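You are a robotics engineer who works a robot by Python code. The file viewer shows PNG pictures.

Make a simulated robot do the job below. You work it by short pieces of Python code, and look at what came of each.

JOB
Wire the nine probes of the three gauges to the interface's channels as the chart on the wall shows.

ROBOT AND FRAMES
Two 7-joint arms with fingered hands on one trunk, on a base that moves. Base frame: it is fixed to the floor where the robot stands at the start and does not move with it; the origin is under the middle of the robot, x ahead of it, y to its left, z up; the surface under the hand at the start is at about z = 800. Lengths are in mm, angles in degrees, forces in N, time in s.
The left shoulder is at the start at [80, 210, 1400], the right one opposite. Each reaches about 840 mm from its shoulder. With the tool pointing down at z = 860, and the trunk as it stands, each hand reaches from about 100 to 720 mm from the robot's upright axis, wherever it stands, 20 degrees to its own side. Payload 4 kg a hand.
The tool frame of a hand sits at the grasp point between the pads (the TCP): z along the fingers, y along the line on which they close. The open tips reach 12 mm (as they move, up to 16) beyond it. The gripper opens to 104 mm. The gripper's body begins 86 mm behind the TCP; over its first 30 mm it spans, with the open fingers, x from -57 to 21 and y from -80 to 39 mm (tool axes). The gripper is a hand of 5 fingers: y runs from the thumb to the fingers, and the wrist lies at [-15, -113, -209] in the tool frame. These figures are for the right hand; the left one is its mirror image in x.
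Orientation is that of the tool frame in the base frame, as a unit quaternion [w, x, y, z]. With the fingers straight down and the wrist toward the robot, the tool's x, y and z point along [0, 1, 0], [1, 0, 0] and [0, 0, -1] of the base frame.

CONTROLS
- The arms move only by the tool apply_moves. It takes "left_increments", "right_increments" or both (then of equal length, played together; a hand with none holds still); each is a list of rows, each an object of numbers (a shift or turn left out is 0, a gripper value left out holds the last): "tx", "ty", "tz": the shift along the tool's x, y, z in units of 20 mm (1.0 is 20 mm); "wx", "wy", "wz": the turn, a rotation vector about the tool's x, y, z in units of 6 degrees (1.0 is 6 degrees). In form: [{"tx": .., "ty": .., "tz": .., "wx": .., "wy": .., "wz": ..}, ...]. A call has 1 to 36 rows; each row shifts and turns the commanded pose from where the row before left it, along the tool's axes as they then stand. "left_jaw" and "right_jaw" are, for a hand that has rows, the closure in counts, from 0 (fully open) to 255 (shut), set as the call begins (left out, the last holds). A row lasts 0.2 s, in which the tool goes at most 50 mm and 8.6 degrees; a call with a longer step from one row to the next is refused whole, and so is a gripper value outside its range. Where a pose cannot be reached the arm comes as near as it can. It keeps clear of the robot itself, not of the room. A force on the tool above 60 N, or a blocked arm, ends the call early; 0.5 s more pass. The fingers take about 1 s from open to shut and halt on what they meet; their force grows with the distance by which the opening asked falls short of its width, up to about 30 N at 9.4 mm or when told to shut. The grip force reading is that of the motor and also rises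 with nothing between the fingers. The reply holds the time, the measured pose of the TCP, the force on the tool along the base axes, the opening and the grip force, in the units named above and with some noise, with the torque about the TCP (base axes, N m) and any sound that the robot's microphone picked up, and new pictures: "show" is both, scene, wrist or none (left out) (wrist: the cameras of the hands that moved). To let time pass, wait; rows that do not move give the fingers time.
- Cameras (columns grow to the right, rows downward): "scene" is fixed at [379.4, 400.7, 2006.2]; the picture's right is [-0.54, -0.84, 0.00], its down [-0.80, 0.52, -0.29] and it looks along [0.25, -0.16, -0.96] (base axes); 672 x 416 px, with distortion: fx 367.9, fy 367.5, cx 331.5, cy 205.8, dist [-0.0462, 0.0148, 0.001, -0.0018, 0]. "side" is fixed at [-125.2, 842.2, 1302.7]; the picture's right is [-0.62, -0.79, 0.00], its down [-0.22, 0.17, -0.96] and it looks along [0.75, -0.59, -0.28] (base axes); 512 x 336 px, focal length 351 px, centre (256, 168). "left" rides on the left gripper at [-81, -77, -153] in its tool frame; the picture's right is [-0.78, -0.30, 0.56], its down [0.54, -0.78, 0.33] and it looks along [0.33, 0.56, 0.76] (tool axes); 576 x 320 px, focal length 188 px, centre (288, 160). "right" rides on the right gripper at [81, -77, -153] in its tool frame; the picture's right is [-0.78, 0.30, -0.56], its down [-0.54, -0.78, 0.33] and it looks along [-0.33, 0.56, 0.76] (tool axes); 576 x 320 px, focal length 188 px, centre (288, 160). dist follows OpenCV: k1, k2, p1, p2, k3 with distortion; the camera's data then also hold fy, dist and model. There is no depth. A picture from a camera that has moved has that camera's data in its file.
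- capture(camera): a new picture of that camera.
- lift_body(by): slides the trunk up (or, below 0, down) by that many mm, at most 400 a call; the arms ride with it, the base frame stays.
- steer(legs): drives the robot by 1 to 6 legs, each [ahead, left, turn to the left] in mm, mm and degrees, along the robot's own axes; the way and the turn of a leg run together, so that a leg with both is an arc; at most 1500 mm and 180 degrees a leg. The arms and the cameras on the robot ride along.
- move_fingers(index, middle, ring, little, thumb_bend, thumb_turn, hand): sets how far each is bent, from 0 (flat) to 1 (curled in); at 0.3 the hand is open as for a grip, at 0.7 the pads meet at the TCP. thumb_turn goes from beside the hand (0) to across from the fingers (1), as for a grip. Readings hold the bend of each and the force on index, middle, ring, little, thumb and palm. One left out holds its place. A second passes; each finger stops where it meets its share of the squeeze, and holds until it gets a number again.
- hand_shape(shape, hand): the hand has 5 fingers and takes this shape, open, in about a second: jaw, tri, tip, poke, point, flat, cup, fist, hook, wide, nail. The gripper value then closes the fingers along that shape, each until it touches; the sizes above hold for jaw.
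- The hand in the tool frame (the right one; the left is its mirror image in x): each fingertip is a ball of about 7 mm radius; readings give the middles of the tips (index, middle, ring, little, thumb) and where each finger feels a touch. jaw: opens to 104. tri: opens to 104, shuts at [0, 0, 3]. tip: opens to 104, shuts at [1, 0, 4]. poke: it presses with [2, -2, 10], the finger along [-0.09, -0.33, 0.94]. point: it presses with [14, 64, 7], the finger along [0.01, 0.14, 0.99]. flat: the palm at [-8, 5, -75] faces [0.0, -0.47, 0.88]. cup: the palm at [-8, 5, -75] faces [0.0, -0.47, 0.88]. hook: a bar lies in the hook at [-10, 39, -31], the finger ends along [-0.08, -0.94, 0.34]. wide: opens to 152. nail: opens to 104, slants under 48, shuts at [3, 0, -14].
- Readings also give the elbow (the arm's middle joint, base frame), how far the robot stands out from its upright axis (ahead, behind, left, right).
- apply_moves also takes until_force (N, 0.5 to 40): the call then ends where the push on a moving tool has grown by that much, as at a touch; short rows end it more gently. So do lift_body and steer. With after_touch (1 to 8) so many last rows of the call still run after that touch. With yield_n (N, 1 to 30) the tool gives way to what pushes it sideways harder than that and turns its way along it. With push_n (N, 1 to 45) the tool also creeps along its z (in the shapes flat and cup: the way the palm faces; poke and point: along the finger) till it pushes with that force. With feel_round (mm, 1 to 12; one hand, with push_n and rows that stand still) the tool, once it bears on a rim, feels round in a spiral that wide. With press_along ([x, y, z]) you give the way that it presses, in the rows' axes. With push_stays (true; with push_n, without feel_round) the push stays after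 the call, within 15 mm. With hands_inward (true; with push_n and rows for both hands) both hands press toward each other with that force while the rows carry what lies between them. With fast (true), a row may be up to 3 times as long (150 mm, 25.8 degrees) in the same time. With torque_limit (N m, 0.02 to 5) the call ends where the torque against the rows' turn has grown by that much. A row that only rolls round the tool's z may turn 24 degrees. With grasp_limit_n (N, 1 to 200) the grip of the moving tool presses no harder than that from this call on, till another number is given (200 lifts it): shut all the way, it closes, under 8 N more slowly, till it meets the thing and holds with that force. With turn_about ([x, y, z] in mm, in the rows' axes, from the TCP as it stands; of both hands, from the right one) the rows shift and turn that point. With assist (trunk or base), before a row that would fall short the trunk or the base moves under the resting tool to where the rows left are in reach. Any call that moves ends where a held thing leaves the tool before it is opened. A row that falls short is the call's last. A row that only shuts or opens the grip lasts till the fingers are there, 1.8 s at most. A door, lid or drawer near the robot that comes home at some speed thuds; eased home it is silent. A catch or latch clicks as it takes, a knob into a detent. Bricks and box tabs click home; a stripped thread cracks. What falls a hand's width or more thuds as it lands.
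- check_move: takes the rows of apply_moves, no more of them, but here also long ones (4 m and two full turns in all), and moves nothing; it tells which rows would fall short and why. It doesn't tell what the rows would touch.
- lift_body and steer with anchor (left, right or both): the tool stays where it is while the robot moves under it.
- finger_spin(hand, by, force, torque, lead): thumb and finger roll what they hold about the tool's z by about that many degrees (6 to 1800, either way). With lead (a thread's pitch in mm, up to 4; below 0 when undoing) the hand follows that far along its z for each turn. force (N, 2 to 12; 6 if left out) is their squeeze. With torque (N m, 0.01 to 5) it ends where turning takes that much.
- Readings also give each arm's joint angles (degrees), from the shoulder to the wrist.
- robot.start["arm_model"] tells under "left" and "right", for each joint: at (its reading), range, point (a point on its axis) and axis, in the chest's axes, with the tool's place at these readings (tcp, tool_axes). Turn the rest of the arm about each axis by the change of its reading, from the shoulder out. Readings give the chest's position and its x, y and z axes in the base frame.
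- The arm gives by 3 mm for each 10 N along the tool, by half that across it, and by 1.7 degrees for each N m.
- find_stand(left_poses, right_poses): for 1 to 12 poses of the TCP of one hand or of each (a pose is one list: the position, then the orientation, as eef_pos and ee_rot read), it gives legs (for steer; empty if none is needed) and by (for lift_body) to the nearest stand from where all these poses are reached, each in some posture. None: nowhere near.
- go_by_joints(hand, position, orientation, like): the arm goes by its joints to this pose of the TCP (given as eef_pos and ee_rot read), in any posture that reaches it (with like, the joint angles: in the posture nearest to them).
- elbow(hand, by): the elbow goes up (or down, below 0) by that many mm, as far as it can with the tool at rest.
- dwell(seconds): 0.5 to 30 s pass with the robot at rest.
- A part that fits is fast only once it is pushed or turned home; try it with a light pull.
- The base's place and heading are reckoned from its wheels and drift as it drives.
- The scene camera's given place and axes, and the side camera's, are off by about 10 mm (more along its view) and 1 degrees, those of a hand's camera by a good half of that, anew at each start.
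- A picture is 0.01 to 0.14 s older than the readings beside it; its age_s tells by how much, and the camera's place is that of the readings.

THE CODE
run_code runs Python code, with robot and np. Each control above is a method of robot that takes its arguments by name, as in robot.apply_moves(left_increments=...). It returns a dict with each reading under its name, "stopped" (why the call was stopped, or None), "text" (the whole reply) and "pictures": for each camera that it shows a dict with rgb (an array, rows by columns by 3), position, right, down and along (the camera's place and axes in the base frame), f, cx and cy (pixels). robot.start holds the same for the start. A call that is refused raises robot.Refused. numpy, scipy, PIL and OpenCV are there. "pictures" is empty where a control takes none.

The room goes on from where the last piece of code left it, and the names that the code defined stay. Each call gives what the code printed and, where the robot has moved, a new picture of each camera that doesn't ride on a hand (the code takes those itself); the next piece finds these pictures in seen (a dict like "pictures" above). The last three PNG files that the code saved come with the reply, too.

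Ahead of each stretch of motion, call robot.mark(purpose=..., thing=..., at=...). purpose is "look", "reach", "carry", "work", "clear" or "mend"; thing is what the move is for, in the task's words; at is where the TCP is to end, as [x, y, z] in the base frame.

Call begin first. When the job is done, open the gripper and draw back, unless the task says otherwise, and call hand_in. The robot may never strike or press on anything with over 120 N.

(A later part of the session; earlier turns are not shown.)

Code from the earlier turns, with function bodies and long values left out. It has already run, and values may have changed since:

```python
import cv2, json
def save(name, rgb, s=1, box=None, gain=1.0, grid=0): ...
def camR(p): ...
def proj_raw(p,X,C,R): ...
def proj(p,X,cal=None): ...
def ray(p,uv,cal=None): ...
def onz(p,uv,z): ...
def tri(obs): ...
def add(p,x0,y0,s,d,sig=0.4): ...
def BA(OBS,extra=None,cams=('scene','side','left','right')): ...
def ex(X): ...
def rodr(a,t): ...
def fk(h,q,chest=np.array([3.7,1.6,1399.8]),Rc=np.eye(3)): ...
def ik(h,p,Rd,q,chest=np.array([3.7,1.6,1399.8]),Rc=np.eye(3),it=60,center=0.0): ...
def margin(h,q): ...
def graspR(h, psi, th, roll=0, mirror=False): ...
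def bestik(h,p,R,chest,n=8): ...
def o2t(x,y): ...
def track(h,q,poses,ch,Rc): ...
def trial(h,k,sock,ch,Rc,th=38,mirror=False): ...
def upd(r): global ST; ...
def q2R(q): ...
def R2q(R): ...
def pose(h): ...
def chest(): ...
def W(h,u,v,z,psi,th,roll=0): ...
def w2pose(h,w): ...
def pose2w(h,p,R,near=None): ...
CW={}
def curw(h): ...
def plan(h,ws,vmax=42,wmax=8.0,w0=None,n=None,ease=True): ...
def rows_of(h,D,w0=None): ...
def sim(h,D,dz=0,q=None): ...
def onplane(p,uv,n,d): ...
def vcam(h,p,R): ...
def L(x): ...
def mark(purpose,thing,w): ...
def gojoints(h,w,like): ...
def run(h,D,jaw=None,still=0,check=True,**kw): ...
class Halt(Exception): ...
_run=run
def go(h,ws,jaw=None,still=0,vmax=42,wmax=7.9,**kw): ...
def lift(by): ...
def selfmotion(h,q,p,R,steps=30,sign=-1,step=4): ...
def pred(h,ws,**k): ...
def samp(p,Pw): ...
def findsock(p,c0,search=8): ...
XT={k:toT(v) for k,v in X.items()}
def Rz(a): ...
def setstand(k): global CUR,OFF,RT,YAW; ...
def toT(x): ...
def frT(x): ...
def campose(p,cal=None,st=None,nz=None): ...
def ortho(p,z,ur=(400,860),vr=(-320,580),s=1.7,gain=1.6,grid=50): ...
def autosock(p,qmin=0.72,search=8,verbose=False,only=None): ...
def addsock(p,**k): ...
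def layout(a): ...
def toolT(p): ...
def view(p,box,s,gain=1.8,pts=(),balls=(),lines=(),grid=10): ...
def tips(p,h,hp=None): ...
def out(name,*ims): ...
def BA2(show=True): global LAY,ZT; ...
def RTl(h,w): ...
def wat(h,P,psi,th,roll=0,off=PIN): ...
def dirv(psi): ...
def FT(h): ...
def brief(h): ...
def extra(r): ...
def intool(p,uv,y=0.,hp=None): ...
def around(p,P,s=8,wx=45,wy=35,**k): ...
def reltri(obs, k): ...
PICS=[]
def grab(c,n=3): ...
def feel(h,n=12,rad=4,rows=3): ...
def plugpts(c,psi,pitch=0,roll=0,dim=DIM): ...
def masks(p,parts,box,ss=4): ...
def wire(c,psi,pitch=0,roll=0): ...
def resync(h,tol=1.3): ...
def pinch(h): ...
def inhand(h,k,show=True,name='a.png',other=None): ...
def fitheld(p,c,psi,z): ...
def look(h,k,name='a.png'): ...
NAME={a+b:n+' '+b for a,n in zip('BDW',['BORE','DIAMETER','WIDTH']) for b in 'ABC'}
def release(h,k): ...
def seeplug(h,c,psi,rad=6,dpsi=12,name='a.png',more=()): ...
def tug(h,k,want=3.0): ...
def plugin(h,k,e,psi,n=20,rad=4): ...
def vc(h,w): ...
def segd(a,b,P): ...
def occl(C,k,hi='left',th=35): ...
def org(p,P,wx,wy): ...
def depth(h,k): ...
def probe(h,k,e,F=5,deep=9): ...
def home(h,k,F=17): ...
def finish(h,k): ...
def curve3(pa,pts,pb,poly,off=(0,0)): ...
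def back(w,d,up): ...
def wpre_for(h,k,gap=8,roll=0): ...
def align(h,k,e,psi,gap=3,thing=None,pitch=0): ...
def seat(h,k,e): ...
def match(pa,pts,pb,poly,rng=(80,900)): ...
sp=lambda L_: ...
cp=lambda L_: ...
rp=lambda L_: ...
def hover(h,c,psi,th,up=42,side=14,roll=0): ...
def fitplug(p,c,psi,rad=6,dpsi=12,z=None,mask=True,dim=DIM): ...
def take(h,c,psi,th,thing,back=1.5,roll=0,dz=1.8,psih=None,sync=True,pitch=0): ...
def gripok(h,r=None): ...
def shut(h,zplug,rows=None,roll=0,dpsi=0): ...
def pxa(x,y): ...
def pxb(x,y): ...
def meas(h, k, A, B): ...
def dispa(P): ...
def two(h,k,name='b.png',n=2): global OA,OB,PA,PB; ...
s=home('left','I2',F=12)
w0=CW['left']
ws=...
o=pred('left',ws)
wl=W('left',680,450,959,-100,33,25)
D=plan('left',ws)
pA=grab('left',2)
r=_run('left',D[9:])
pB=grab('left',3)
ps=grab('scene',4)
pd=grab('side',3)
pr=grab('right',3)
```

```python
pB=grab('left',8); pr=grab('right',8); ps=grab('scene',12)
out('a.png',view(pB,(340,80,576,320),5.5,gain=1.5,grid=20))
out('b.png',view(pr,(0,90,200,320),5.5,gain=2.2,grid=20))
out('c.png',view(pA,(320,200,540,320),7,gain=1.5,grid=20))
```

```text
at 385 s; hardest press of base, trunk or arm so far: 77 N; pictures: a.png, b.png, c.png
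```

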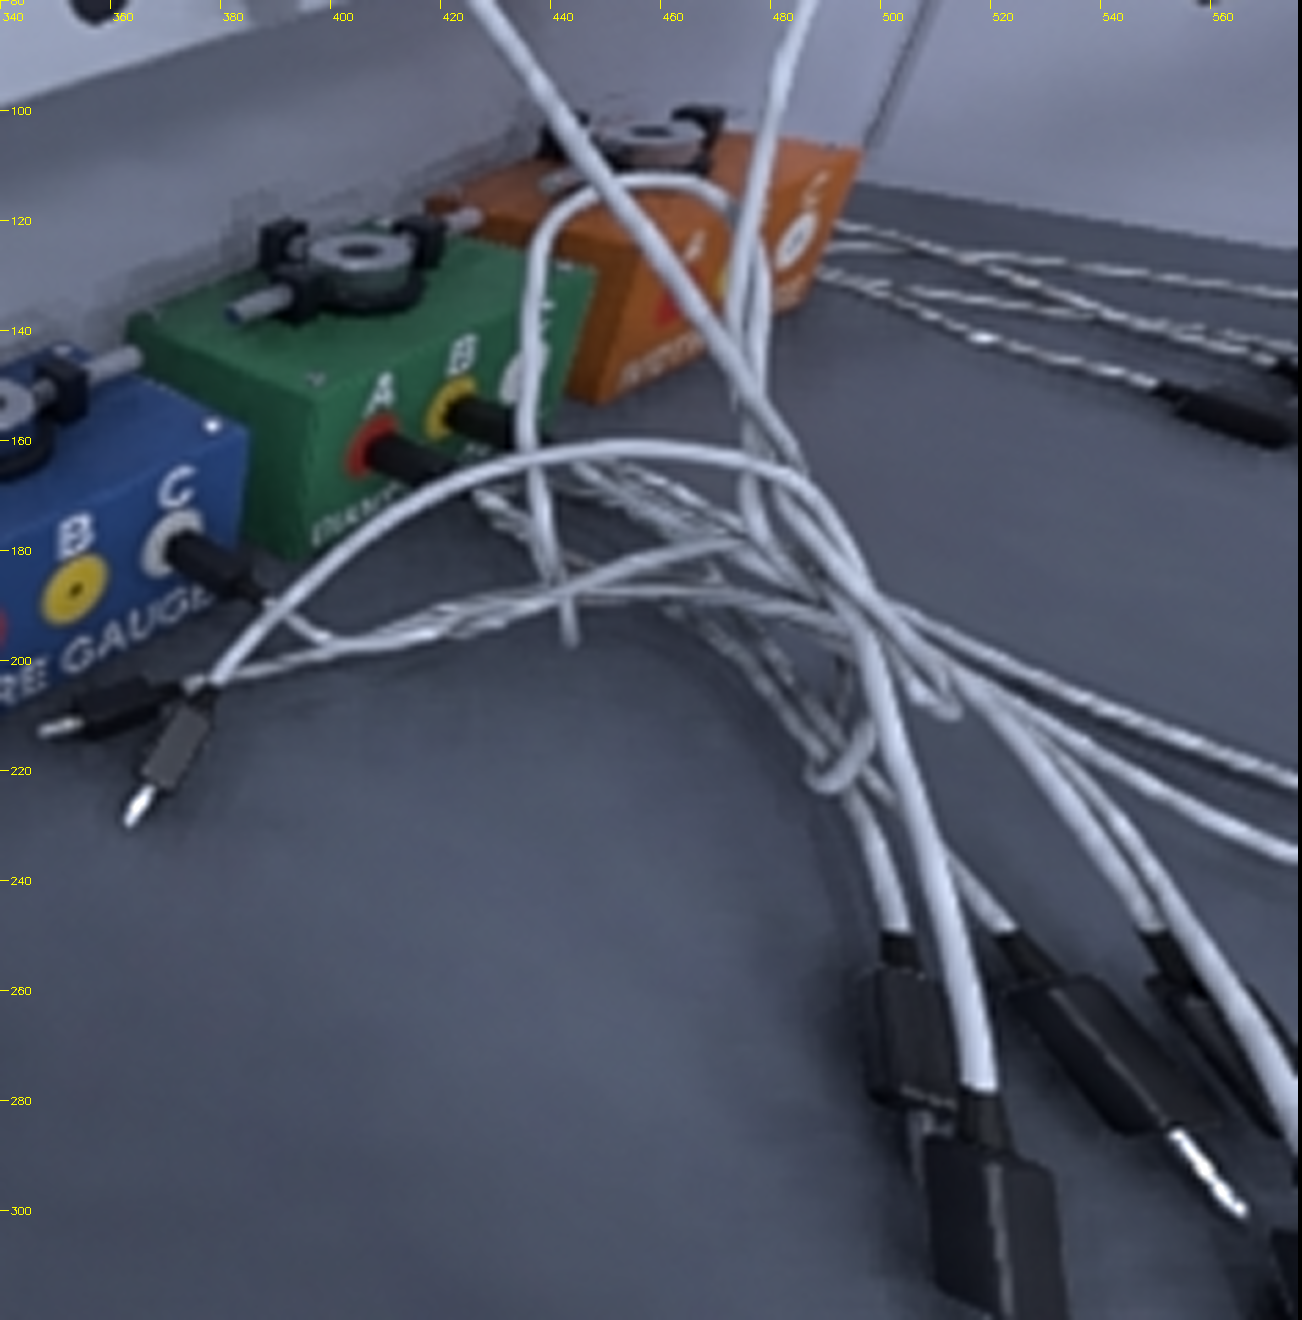

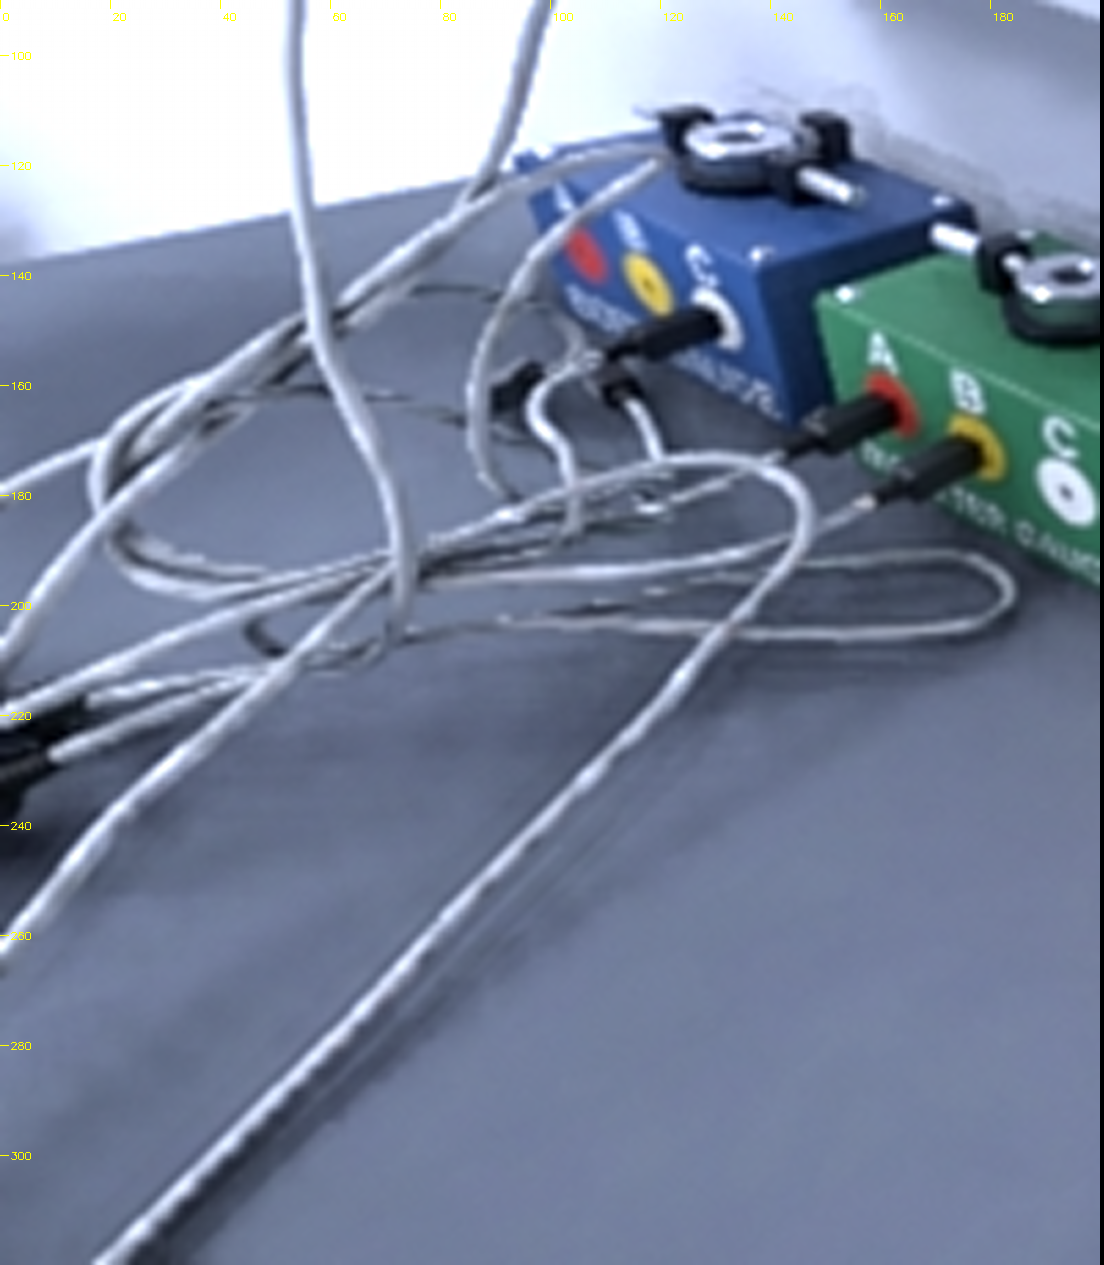

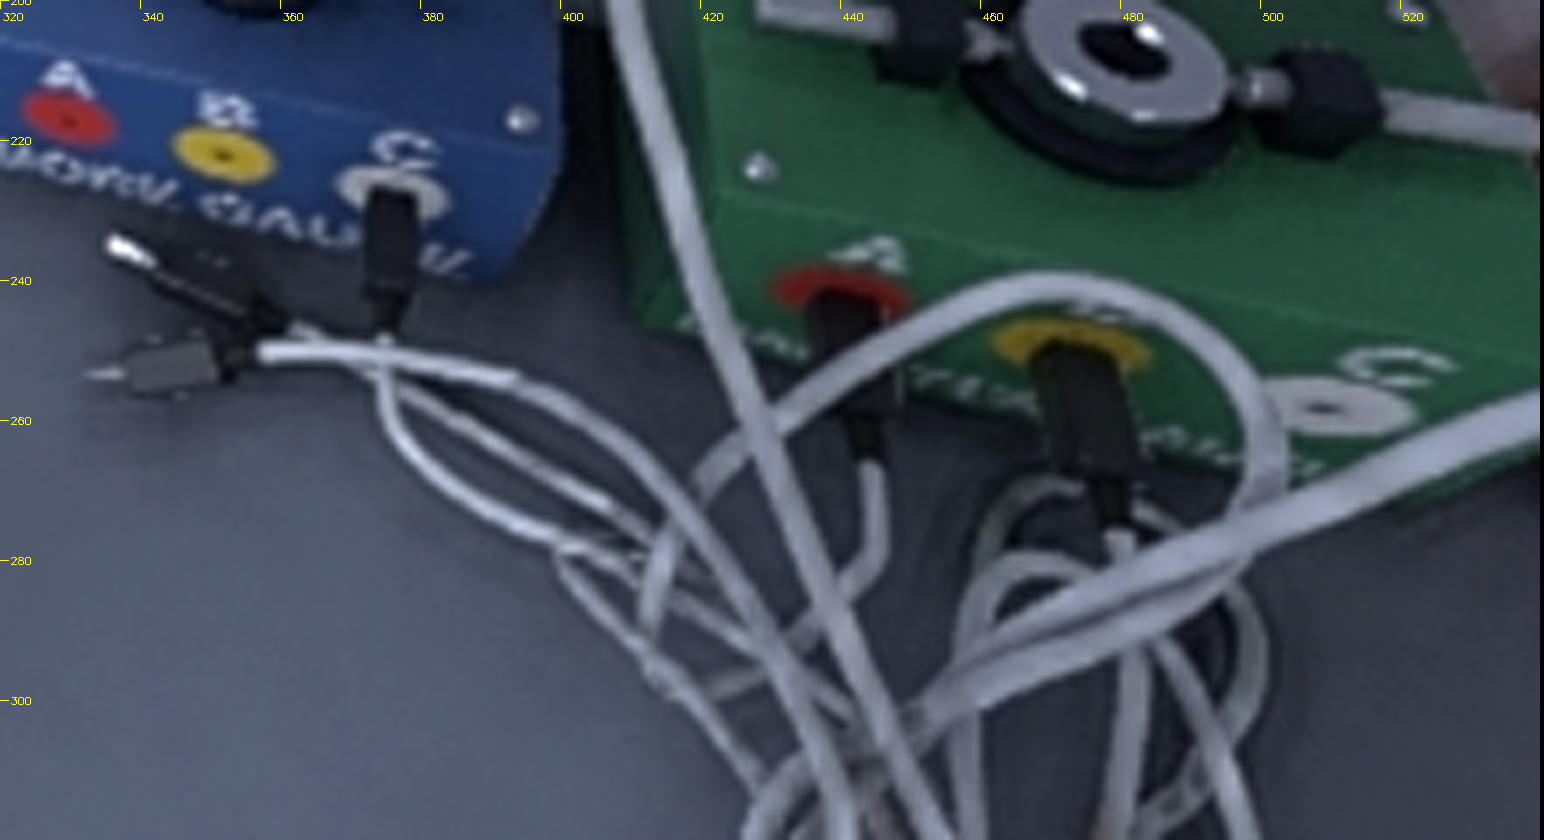

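```python
import time
sides=[p for p in PICS if p.get('name')=='side']
print(len(PICS),[ (i,p['name']) for i,p in enumerate(PICS)][-16:])
for n,p in [('pA',pA),('pB',pB),('pr',pr),('ps',ps),('pd',pd)]:
    print(n,campose(p)[0], autosock(p,verbose=True) and '')
out('a.png',view(ps,(270,190,410,300),10,gain=1.7,grid=10))
out('b.png',view(sides[-2],(190,165,350,285),9,gain=1.5,grid=10))
```

```text
120 [(104, 'left'), (105, 'right'), (106, 'left'), (107, 'right'), (108, 'left'), (109, 'right'), (110, 'left'), (111, 'right'), (112, 'left'), (113, 'left'), (114, 'scene'), (115, 'side'), (116, 'right'), (117, 'left'), (118, 'right'), (119, 'scene')]
left I1(0.6 -0.4) I2(0.5 -0.6) I3(0.8 -0.3) I4(0.8 -0.3) BB(0.9 -0.9)
pA [ 559.4  306.3 1193.2] 
left I1(1.6 0.1) I2(1.6 -0.0) I4(2.2 0.1) I5(2.2 -0.1) I8(2.4 0.3) I9(3.6 0.1) BA(1.7 0.6) BB(1.8 0.8)
pB [ 542.7  497.2 1078. ] 
right I3(-2.7 0.4) I5(-2.4 0.4) I6(-2.5 0.4) I7(-2.4 0.4) I8(-2.1 0.4) I9(-2.3 0.4) DC(-2.6 0.3) WA(-2.4 0.5) WB(-2.4 0.1) WC(-2.5 0.2)
pr [ 548.2 -160.  1083.9] 
scene 
ps [ 434.2  357.7 1989.5] {}
side I1(-1.6 -0.0) I3(-0.9 -0.5) I4(-0.8 -0.3) I7(-1.0 -1.0) I9(-1.3 -0.6)
pd [ -30.8  848.7 1312. ] 
at 385 s; hardest press of base, trunk or arm so far: 77 N; pictures: a.png, b.png
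```

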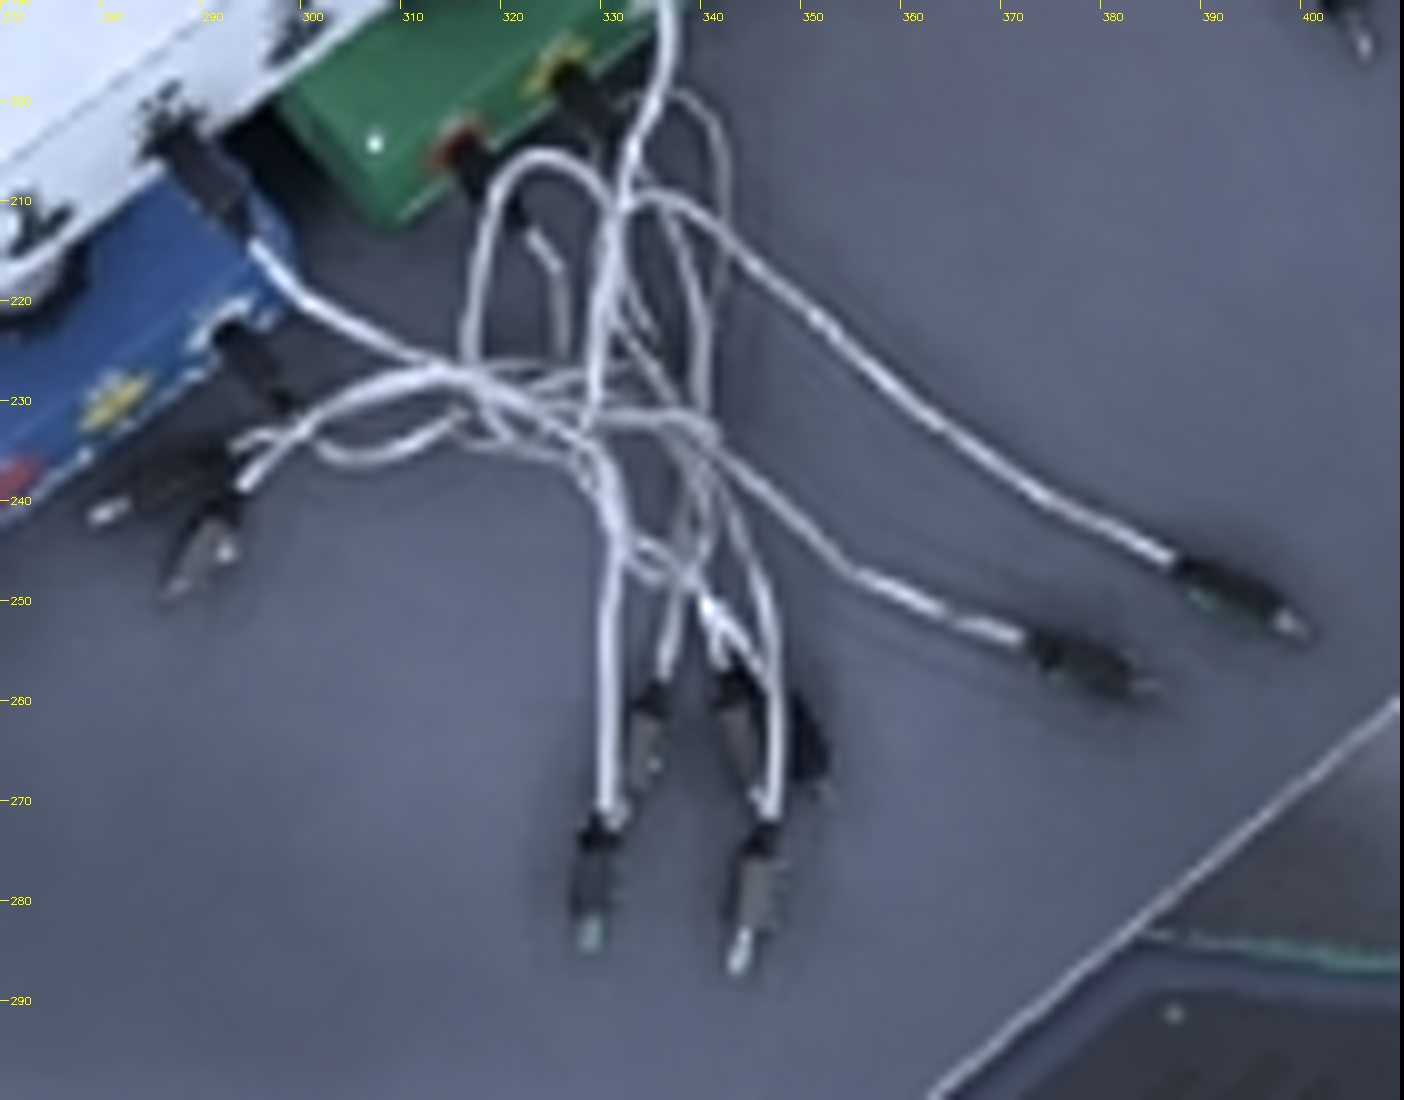

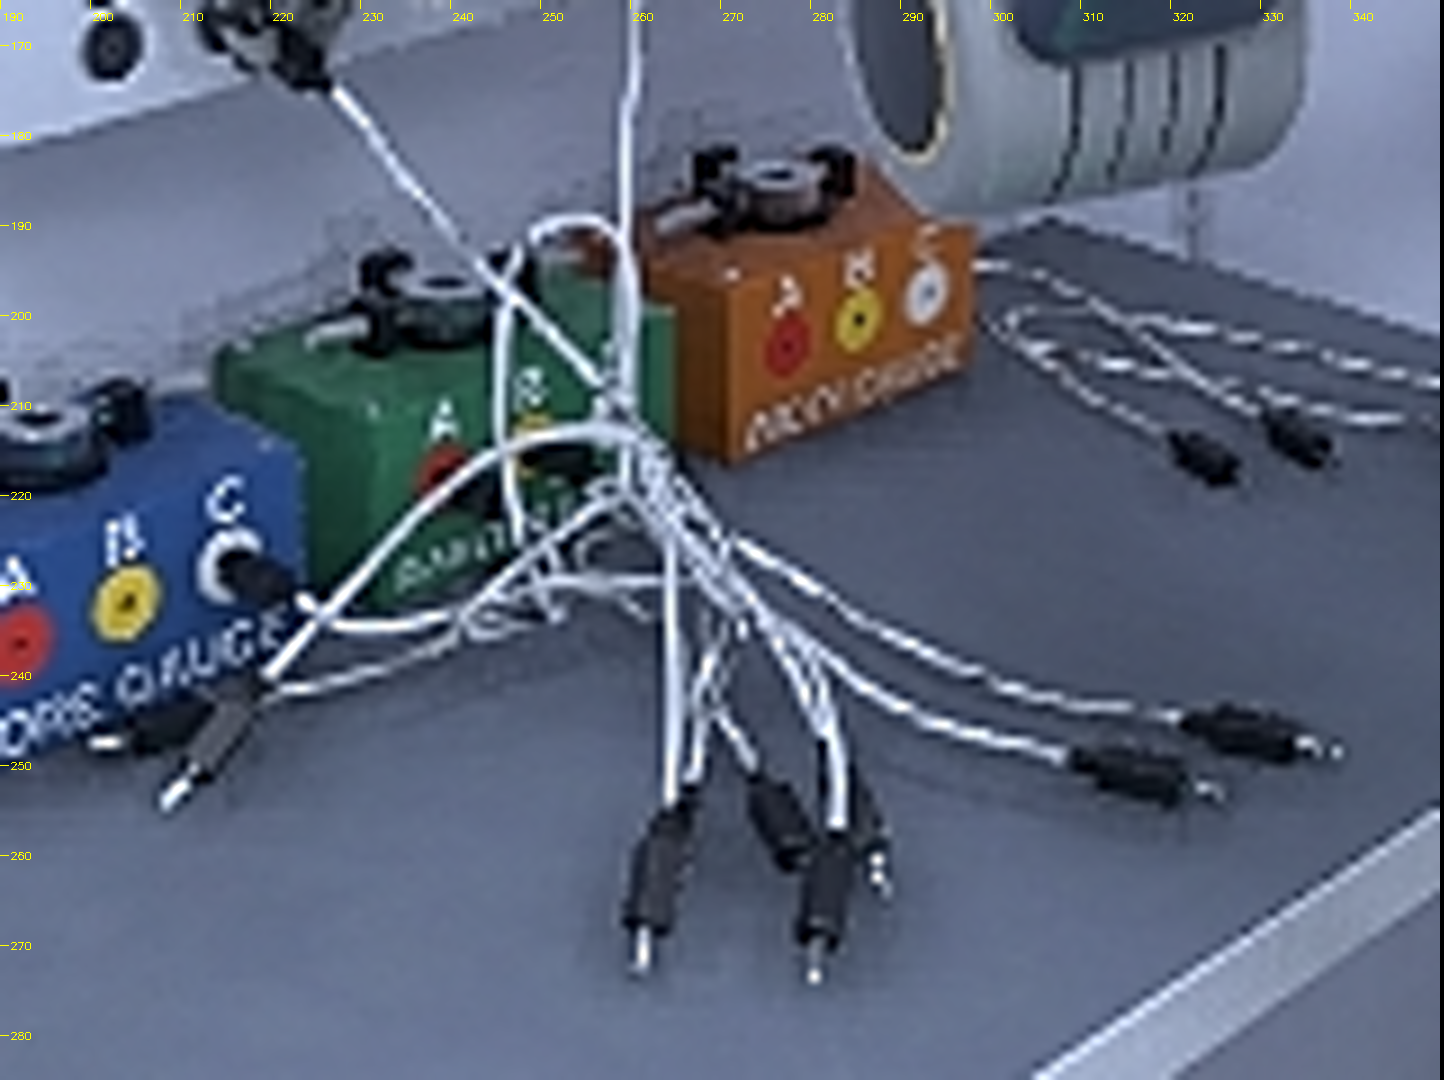

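```python
from scipy.optimize import least_squares
from scipy import ndimage as ndi
def fixcam(p,qmin=0.7,sig=(2.5,2.5,2.5,0.6,0.6,0.6),verbose=True):
    p['nz']=np.zeros(6); o=autosock(p,qmin=qmin)
    if len(o)<1: return
    X=np.array([XT[k] for k in o]); U=np.array([o[k][0] for k in o])
    def f(x):
        p['nz']=x; return np.concatenate([((proj(p,X)-U)/0.3).ravel(),x/np.array(sig)])
    s=least_squares(f,np.zeros(6),loss='soft_l1'); p['nz']=s.x
    if verbose: print(p['name'],len(o),'nz',np.round(s.x,2),'rms',np.round(np.sqrt(np.mean((proj(p,X)-U)**2)),2))
NO=16
def ridge(p,P0,up=3,wmm=4.5):
    C,R=campose(p); dist=(np.array(P0)-C)@R[:,2]; wpx=wmm*p['f']/dist
    g=np.log(np.asarray(p['rgb'],np.float32)[...,:].min(2)+25)
    g=cv2.resize(g,None,fx=up,fy=up,interpolation=cv2.INTER_CUBIC)
    h=max(1.3,0.5*wpx+0.9)*up; sa=max(1.0,0.8*wpx)*up; sc=max(0.35,0.16*wpx)*up
    n=int(2.5*sa+h)+1; yy,xx=np.mgrid[-n:n+1,-n:n+1]; M=[]
    for i in range(NO):
        a=np.pi*i/NO; al=xx*np.cos(a)+yy*np.sin(a); ac=-xx*np.sin(a)+yy*np.cos(a)
        K=lambda o:(lambda k:(k/k.sum()).astype(np.float32))(np.exp(-al**2/2/sa**2-(ac-o)**2/2/sc**2))
        c=cv2.filter2D(g,-1,K(0)); l=cv2.filter2D(g,-1,K(h)); r=cv2.filter2D(g,-1,K(-h))
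        M.append(0.5*np.minimum(c-l,c-r)+0.25*(2*c-l-r))
    p['rid']=np.tanh(np.array(M)/0.22); p['up']=up; return wpx
def rscore(p,X,T):
    a=proj(p,X); b=proj(p,X+T*2); d=b-a; ang=(np.arctan2(d[:,1],d[:,0])%np.pi)/np.pi*NO
    H_,W_=p['rgb'].shape[:2]; ok=(a[:,0]>1)&(a[:,0]<W_-1)&(a[:,1]>1)&(a[:,1]<H_-1)
    x=a[:,0]*p['up']-.5; y=a[:,1]*p['up']-.5
    if 'ridw' not in p: p['ridw']=np.concatenate([p['rid'],p['rid'][:1]])
    s=ndi.map_coordinates(p['ridw'],[ang,y,x],order=1,mode='nearest')
    return np.where(ok,s,0.35)
pd0=sides[-2]
for p in [pA,pB,pr,pd0]: fixcam(p)
VS=[pA,pB,pr,ps,pd0]
for p in VS: p.pop('ridw',None); print(ridge(p,[620,190,840]))
def rv(p,box,s):
    x0,y0,x1,y1=box; u=p['up']; a=p['rid'].max(0)[y0*u:y1*u,x0*u:x1*u]; a=cv2.resize(np.clip(a,0,1)*255,None,fx=s/u,fy=s/u).astype(np.uint8); return np.dstack([a]*3)
out('a.png',rv(pB,(340,80,576,320),3),rv(pr,(0,90,200,320),3),rv(ps,(270,190,410,300),4.5))
```

```text
left 5 nz [-0.1  0.  -0.3  0.1  0.1  0. ] rms 0.07
left 9 nz [ 0.9 -0.7  0.  -0.1  0.1  0. ] rms 0.09
right 11 nz [-1.7 -0.5  1.2  0.  -0.1 -0. ] rms 0.05
side 3 nz [-0.   0.1  0.2  0.  -0.  -0. ] rms 0.05
3.5616530448740433
3.0914166918202834
3.023131099536394
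1.4128164741632456
1.5475977655585094
at 385 s; hardest press of base, trunk or arm so far: 77 N; pictures: a.png
```

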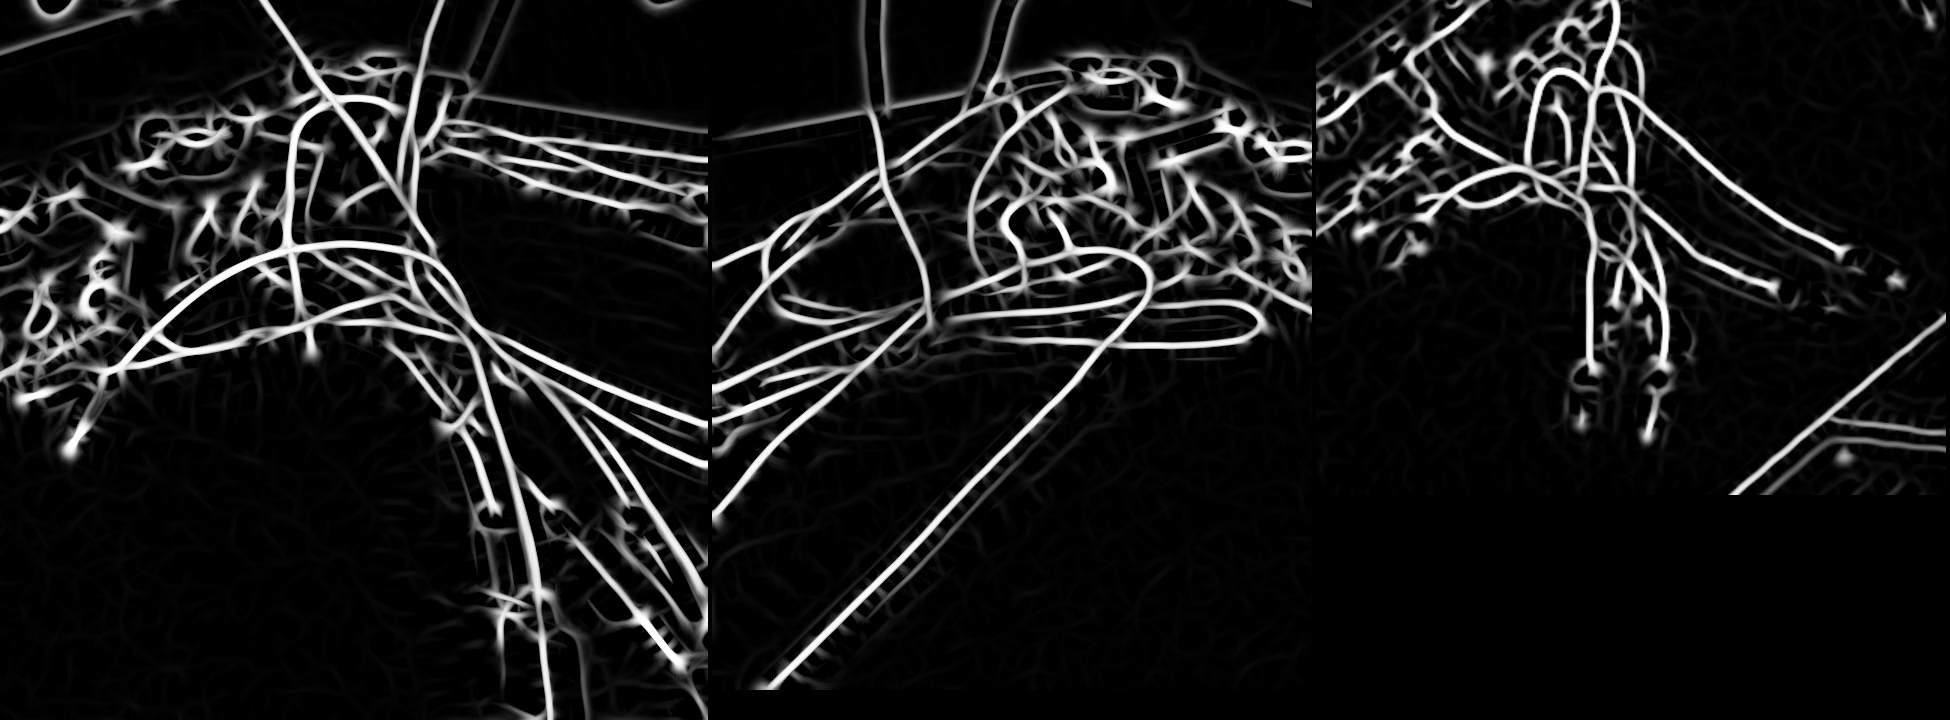

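```python
EX={'L1a':tri([(ps,(294.2,239.0)),(pB,(379.5,204.5)),(pA,(357,250))]),
'L1b':tri([(ps,(293.3,234.5)),(pB,(373.5,205)),(pA,(361.5,246.5))]),
'P1':tri([(ps,(330.8,271.3)),(pB,(518,278)),(pd0,(264.7,254))]),
'P2':tri([(ps,(347,271.7)),(pd0,(283,257))]),
'M1a':tri([(ps,(336.3,258)),(pB,(503,249)),(pd0,(267.3,251.7))]),
'M1b':tri([(ps,(342.3,256.7)),(pB,(523,250)),(pd0,(274,250.3))]),
'P3':tri([(ps,(346,257)),(pB,(550,249))]),
'M2a':tri([(ps,(372.3,253.8)),(pd0,(308.6,249))]),
'M2b':tri([(ps,(387.3,245.8)),(pd0,(321,244.6))])}
for k in ['DA','DB','BC','I2','I5']: EX[k]=XT[k]-[37.5,0,0]
for k,v in EX.items(): print(k,v)
DIR0={'L1a':(-.3,-.8,.5),'L1b':(-.4,-.9,.2),'P1':(.4,-.7,.6),'P2':(.5,-.7,.5),'M1a':(.7,-.7,0),'M1b':(.9,-.4,0),'P3':(.9,-.3,.4),'M2a':(.85,.5,0),'M2b':(.9,.4,0)}
rng=np.random.default_rng(0)
def beam(VS,WT,P0,T0,L=440,step=5,B=2500,K=14,lam=1.6,zmin=802):
    T0=np.array(T0,float); T0/=np.linalg.norm(T0)
    X=P0+rng.normal(0,1.2,(B,3)); T=T0+rng.normal(0,.2,(B,3)); T/=np.linalg.norm(T,axis=1)[:,None]; S=np.zeros(B); Kp=np.zeros((B,3)); hist=[(X,None,S)]
    for it in range(int(L/step)):
        n=len(X); par=np.repeat(np.arange(n),K); sg=rng.choice([.05,.12,.25],n*K)[:,None]
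        dK=Kp[par]*0.6+rng.normal(0,1,(n*K,3))*sg; dK-=(dK*T[par]).sum(1)[:,None]*T[par]
        Tn=T[par]+dK; Tn/=np.linalg.norm(Tn,axis=1)[:,None]; Xn=X[par]+step*Tn
        sc=sum(w*rscore(p,Xn-Tn*step*.3,Tn) for p,w in zip(VS,WT))
        k2=(dK**2).sum(1)
        Sn=S[par]+sc-lam*k2*3-lam*((dK-Kp[par])**2).sum(1)*3-np.clip(zmin-Xn[:,2],0,9)*.5-np.clip(k2-.25,0,9)*30
        key=np.concatenate([np.round(Xn/1.5),np.round(Tn*4)],1).astype(np.int64); key=(key*np.array([1,1009,1009**2,1009**3,1009**3*11,1009**3*121])).sum(1)
        o=np.argsort(-Sn); _,fi=np.unique(key[o],return_index=True); o=o[np.sort(fi)][:B]
        X,T,S,Kp=Xn[o],Tn[o],Sn[o],dK[o]; hist.append((X,par[o],S))
    return hist
def back(hist,it,i):
    P=[]
    while it>=0:
        P.append(hist[it][0][i]); i=hist[it][1][i] if it else 0; it-=1
    return np.array(P[::-1])
def ends(hist,EX,me,step=5):
    res=[]
    for k,E in EX.items():
        if k==me: continue
        best=None
        for it in range(int(330/step),len(hist)):
            X,_,S=hist[it]; d=np.linalg.norm(X-E,axis=1); m=np.where(d<5)[0]
            if len(m):
                i=m[np.argmax(S[m])]; v=S[i]/it
                if best is None or v>best[0]: best=(v,k,it,i,S[i]-S.max())
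        if best: res.append(best)
    return sorted(res,reverse=True)
WT=[1,1,1,1,0.4]; H={}
t0=time.time()
for k in EX:
    H[k]=beam(VS,WT,EX[k],DIR0.get(k,(-1,0,-.15)),L=480)
    print(k,[(b[1],round(b[0],2),b[2]*5,round(b[4],1)) for b in ends(H[k],EX,k)],round(time.time()-t0))
```

```text
L1a [703.1 293.2 830. ]
L1b [721.4 285.2 808.5]
P1 [547.7 264.1 835.5]
P2 [514.7 225.5 826.3]
M1a [572.5 223.8 818.5]
M1b [562.5 206.9 819.4]
P3 [550.9 201.3 835.9]
M2a [508.3 123.8 812.8]
M2b [500.2  70.1 809.5]
DA [710.  170.  844.1]
DB [710.  127.9 844.1]
BC [710.  266.1 844.1]
I2 [ 709.9  260.3 1031.7]
I5 [ 709.9  128.  1031.7]
L1a [('P1', np.float64(2.75), 415, np.float64(0.0)), ('M2a', np.float64(2.64), 475, np.float64(0.0))] 7
L1b [('P3', np.float64(2.66), 475, np.float64(-4.0))] 15
P1 [] 21
P2 [('I2', np.float64(2.56), 345, np.float64(0.0))] 28
M1a [('DA', np.float64(2.5), 405, np.float64(-1.8))] 34
M1b [('M2b', np.float64(2.74), 390, np.float64(0.0))] 40
P3 [('DA', np.float64(2.59), 420, np.float64(-1.0))] 46
M2a [('M2b', np.float64(2.75), 440, np.float64(0.0)), ('I2', np.float64(2.63), 350, np.float64(-3.6))] 52
M2b [('M2a', np.float64(2.75), 445, np.float64(0.0))] 59
DA [] 65
DB [] 72
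BC [] 78
I2 [('M2a', np.float64(2.63), 350, np.float64(0.0))] 84
I5 [('M2a', np.float64(2.39), 365, np.float64(0.0))] 90
at 385 s; hardest press of base, trunk or arm so far: 77 N; pictures: none, as the robot has not moved
```

```python
COL=[(255,0,0),(0,255,0),(0,120,255),(255,255,0),(255,0,255),(0,255,255),(255,140,0),(160,255,160),(255,160,160)]
def ov(p,box,s,curves,gain=1.6,grid=20,tick=0):
    a=view(p,box,s,gain=gain,grid=grid)
    for (n,c),col in zip(curves.items(),COL*3):
        q=((proj(p,c)-box[:2])*s).astype(np.int32); cv2.polylines(a,[q],False,col,1,cv2.LINE_AA); cv2.putText(a,n,tuple(int(v) for v in q[0]),0,.5,col,1)
        if tick:
            for i in range(0,len(q),tick): cv2.circle(a,tuple(int(v) for v in q[i]),2,col,-1); cv2.putText(a,str(i),(int(q[i,0])+3,int(q[i,1])-3),0,.35,col,1)
    return a
BX={id(pB):((340,80,576,320),4.2,1.4),id(pr):((0,90,200,290),5,2.0),id(ps):((275,190,395,290),9,1.5),id(pA):((320,200,540,320),4.5,1.4),id(pd0):((195,165,335,280),6,1.3)}
def ovs(p,curves,**k): b,s,g=BX[id(p)]; return ov(p,b,s,curves,gain=g,**k)
def bestpath(k,it=None):
    h=H[k]; it=it or len(h)-1; return back(h,it,int(np.argmax(h[it][2])))
cs={k:bestpath(k,84) for k in ['L1a','L1b','P2','P3','DA','BC','I5']}
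out('a.png',ovs(pB,cs,tick=10),ovs(pr,cs,tick=10)); out('b.png',ovs(ps,cs,tick=10),ovs(pA,cs,tick=10))
for k,c in cs.items(): print(k,' '.join('(%d,%d,%d)'%tuple(x) for x in c[::5]))
```

```text
L1a (704,290,828) (703,272,845) (698,255,863) (689,239,879) (677,224,895) (682,210,913) (694,196,930) (702,178,946) (685,165,955) (663,169,948) (650,185,934) (638,199,918) (619,209,905) (602,221,891) (588,235,877) (572,246,862) (557,259,846)
L1b (722,286,810) (712,263,810) (705,239,812) (695,217,816) (680,209,834) (663,216,851) (662,221,874) (674,218,895) (684,209,916) (696,194,932) (702,175,947) (684,164,955) (662,170,946) (649,186,932) (636,201,918) (617,208,903) (601,222,890)
P2 (516,229,825) (532,213,834) (550,198,844) (570,187,852) (594,179,857) (615,169,865) (625,178,885) (630,194,903) (637,205,924) (645,218,944) (654,229,964) (666,240,983) (676,251,1003) (689,259,1023) (694,267,1045) (687,276,1067) (681,279,1091)
P3 (549,200,836) (564,204,855) (582,204,872) (601,211,887) (618,209,903) (639,212,912) (661,218,903) (680,231,893) (692,243,875) (701,259,858) (707,269,836) (715,270,813) (708,249,810) (699,227,814) (686,213,828) (669,201,841) (657,183,854)
DA (707,170,843) (684,176,839) (667,194,840) (673,217,841) (679,241,839) (690,263,842) (709,271,832) (713,266,811) (706,242,810) (698,219,813) (684,209,830) (666,215,845) (660,220,868) (670,219,891) (682,211,911) (693,197,928) (702,180,944)
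BC (709,266,845) (686,259,841) (677,236,840) (671,212,842) (661,190,849) (649,172,860) (625,171,860) (602,168,852) (579,162,844) (557,156,834) (536,144,829) (516,137,841) (512,139,865) (514,146,889) (518,155,912) (525,163,935) (528,171,958)
I5 (713,129,1034) (690,132,1026) (680,143,1007) (676,153,984) (669,163,962) (658,174,944) (647,190,928) (633,198,911) (628,183,892) (621,169,872) (605,168,854) (582,164,845) (560,157,836) (539,147,830) (518,136,837) (509,137,860) (513,145,883)
at 385 s; hardest press of base, trunk or arm so far: 77 N; pictures: a.png
```

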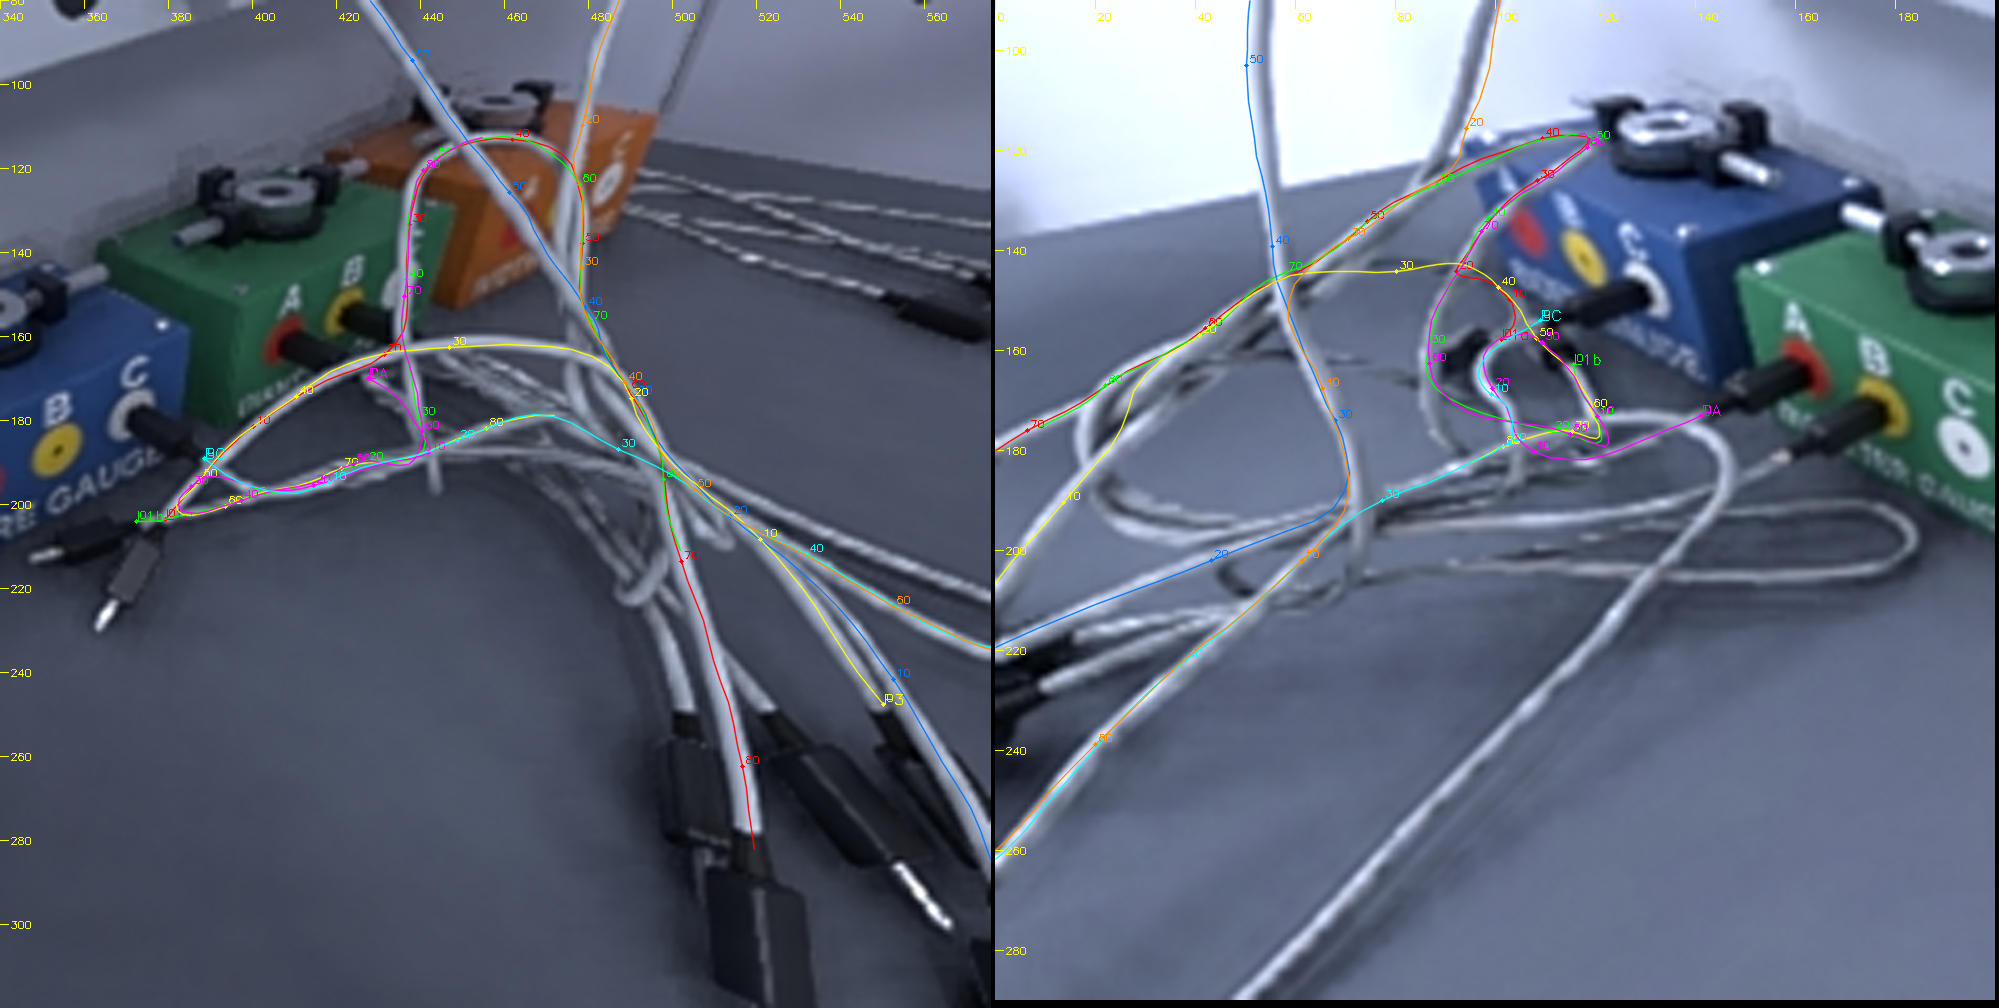

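```python
def hullmap(p):
    up=p['up']; g=np.log(np.asarray(p['rgb'],np.float32).min(2)+25); C,R=campose(p); wpx=4.5*p['f']/((np.array([620,190,840])-C)@R[:,2])
    n=int(round(wpx*2.2+3))|1; bg=cv2.morphologyEx(cv2.GaussianBlur(g,(0,0),.5),cv2.MORPH_OPEN,cv2.getStructuringElement(cv2.MORPH_ELLIPSE,(n+4,n+4)))
    gu=cv2.resize(g,None,fx=up,fy=up,interpolation=cv2.INTER_CUBIC); bu=cv2.resize(bg,None,fx=up,fy=up,interpolation=cv2.INTER_LINEAR)
    tb=np.median(g[tuple(np.clip(np.round(proj(p,np.array([[u,v,801.] for u in range(560,720,20) for v in range(40,330,20)]))[:,::-1]).astype(int),0,np.array(g.shape)-1).T)])
    hull=np.maximum(np.clip((gu-bu-0.05)/0.3,0,1),np.clip((gu-tb-0.25)/0.3,0,1))
    L=np.log(0.06+0.34*hull[None]+0.6*np.clip(p['rid'],0,1))
    p['ridw']=np.concatenate([L,L[:1]]).astype(np.float32); p['hull']=hull
def rscore(p,X,T):
    a=proj(p,X); b=proj(p,X+T*2); d=b-a; ang=(np.arctan2(d[:,1],d[:,0])%np.pi)/np.pi*NO
    H_,W_=p['rgb'].shape[:2]; ok=(a[:,0]>1)&(a[:,0]<W_-1)&(a[:,1]>1)&(a[:,1]<H_-1)
    s=ndi.map_coordinates(p['ridw'],[ang,a[:,1]*p['up']-.5,a[:,0]*p['up']-.5],order=1,mode='nearest')
    return np.where(ok,s,-0.6)+0.8
for p in VS: hullmap(p)
t0=time.time()
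for k in EX:
    H[k]=beam(VS,[1,1,1,1,.3],EX[k],DIR0.get(k,(-1,0,-.15)),L=470,B=4000,K=10,lam=2.5)
    print(k,[(b[1],round(b[0],2),b[2]*5,round(b[4],1)) for b in ends(H[k],EX,k)],round(time.time()-t0))
cs={k:bestpath(k,84) for k in EX}
for k,c in cs.items(): print(k,' '.join('(%d,%d,%d)'%tuple(x) for x in c[::5]))
c1={k:cs[k] for k in ['L1a','L1b','P1','P2','P3','DA','BC','I5']}
out('a.png',ovs(pB,c1,tick=10),ovs(pr,c1,tick=10))
```

```text
L1a [('P1', np.float64(1.68), 420, np.float64(-1.9)), ('P3', np.float64(1.67), 405, np.float64(-1.8)), ('P2', np.float64(1.6), 445, np.float64(-6.6))] 8
L1b [] 16
P1 [('L1a', np.float64(1.7), 420, np.float64(0.0)), ('L1b', np.float64(1.69), 435, np.float64(-1.0)), ('BC', np.float64(1.67), 440, np.float64(-2.1)), ('DA', np.float64(1.67), 450, np.float64(0.0))] 26
P2 [('M2b', np.float64(1.89), 440, np.float64(0.0)), ('I2', np.float64(1.76), 350, np.float64(-4.4))] 34
M1a [('M2b', np.float64(1.81), 395, np.float64(0.0))] 43
M1b [('M2b', np.float64(1.89), 385, np.float64(0.0))] 51
P3 [('M2b', np.float64(1.84), 395, np.float64(0.0))] 58
M2a [('M2b', np.float64(1.9), 445, np.float64(0.0)), ('I2', np.float64(1.83), 360, np.float64(-1.7))] 65
M2b [('M2a', np.float64(1.9), 440, np.float64(0.0)), ('P3', np.float64(1.89), 390, np.float64(-5.8)), ('P2', np.float64(1.87), 435, np.float64(-2.8)), ('M1b', np.float64(1.86), 395, np.float64(-8.5))] 74
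DA [('P2', np.float64(1.68), 460, np.float64(-0.1)), ('M2a', np.float64(1.67), 470, np.float64(0.0)), ('P3', np.float64(1.67), 415, np.float64(-4.1)), ('M1b', np.float64(1.64), 415, np.float64(-6.8)), ('M1a', np.float64(1.62), 420, np.float64(-8.9))] 84
DB [] 92
BC [] 100
I2 [('M2a', np.float64(1.78), 355, np.float64(0.0)), ('P2', np.float64(1.77), 345, np.float64(-1.3))] 107
I5 [('M2a', np.float64(1.58), 355, np.float64(0.0)), ('P2', np.float64(1.55), 330, np.float64(-3.5))] 114
L1a (704,292,828) (703,273,844) (699,255,861) (690,242,881) (677,226,893) (681,210,910) (694,198,928) (703,181,943) (689,165,954) (666,167,949) (652,183,936) (640,197,919) (629,191,899) (624,175,880) (613,169,860) (592,165,847) (568,161,839)
L1b (722,287,807) (713,264,809) (707,240,809) (695,221,820) (679,208,834) (664,195,846) (653,176,858) (630,171,860) (606,173,861) (583,183,856) (561,190,847) (542,204,839) (524,220,833) (503,233,836) (495,254,846) (488,263,867) (485,268,892)
P1 (548,265,834) (561,256,853) (576,242,868) (593,230,882) (607,215,896) (626,206,909) (643,194,923) (654,178,939) (670,166,952) (693,165,954) (701,184,941) (691,201,926) (679,213,908) (679,229,891) (693,242,874) (701,259,858) (705,276,840)
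P2 (514,228,826) (532,212,834) (550,197,841) (570,188,853) (593,180,858) (615,171,861) (640,172,860) (665,168,862) (687,157,861) (692,136,852) (677,120,841) (654,117,833) (630,110,827) (607,107,818) (584,101,813) (560,94,810) (537,85,807)
M1a (571,222,815) (588,205,823) (600,188,836) (609,173,853) (632,172,861) (657,170,861) (680,162,861) (694,144,854) (684,125,844) (661,118,837) (638,114,828) (615,108,821) (591,102,815) (568,97,810) (544,89,806) (521,80,807) (503,76,822)
M1b (560,210,821) (581,199,828) (597,183,838) (613,174,855) (636,171,861) (661,169,862) (683,160,859) (694,140,851) (680,123,844) (657,118,834) (634,112,827) (611,107,821) (587,102,813) (564,95,809) (541,86,807) (518,77,809) (503,78,828)
P3 (547,201,836) (563,189,850) (586,182,857) (609,173,860) (634,171,860) (659,169,862) (682,161,860) (695,141,853) (682,124,844) (660,118,835) (636,113,828) (613,108,820) (590,104,814) (567,95,809) (543,87,807) (520,78,807) (503,76,824)
M2a (506,121,810) (526,136,816) (543,149,827) (564,159,838) (587,165,846) (609,168,856) (633,172,861) (658,169,863) (681,162,860) (694,142,856) (683,124,843) (661,117,836) (637,112,828) (614,108,821) (590,103,815) (567,96,810) (543,88,808)
M2b (503,70,809) (525,81,807) (549,89,807) (572,97,809) (595,105,817) (619,109,822) (642,113,831) (665,119,837) (687,126,846) (694,146,856) (678,164,862) (654,170,862) (629,171,861) (606,168,854) (583,164,845) (560,157,837) (540,148,825)
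DA (711,169,843) (687,174,839) (669,190,839) (671,214,843) (678,238,840) (688,260,842) (707,271,834) (713,264,813) (706,241,811) (696,222,822) (679,209,835) (664,193,846) (651,176,858) (628,171,861) (605,168,855) (583,163,845) (560,159,836)
DB (711,127,843) (686,125,844) (663,118,837) (641,113,828) (617,109,821) (593,104,816) (570,97,810) (547,88,807) (523,80,808) (503,76,819) (497,78,843) (498,85,867) (495,89,892) (497,98,915) (513,107,930) (531,120,943) (548,129,958)
BC (709,266,844) (686,258,841) (678,235,840) (671,211,839) (663,190,848) (649,174,860) (624,171,860) (601,168,853) (579,162,844) (556,157,834) (536,144,828) (517,138,841) (510,139,864) (510,145,889) (515,153,912) (523,162,934) (527,170,957)
I2 (707,261,1035) (686,259,1021) (675,250,1001) (664,239,981) (654,229,961) (644,217,941) (637,203,922) (630,192,901) (625,176,882) (615,167,862) (595,166,848) (571,160,842) (550,153,832) (530,140,826) (512,135,841) (508,137,865) (509,144,889)
I5 (710,130,1033) (689,130,1021) (680,142,1001) (675,154,980) (668,164,958) (656,177,940) (645,193,926) (632,197,906) (626,181,888) (619,168,868) (602,168,851) (579,162,843) (556,155,835) (535,144,828) (515,136,838) (508,137,862) (509,143,886)
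at 385 s; hardest press of base, trunk or arm so far: 77 N; pictures: a.png
```

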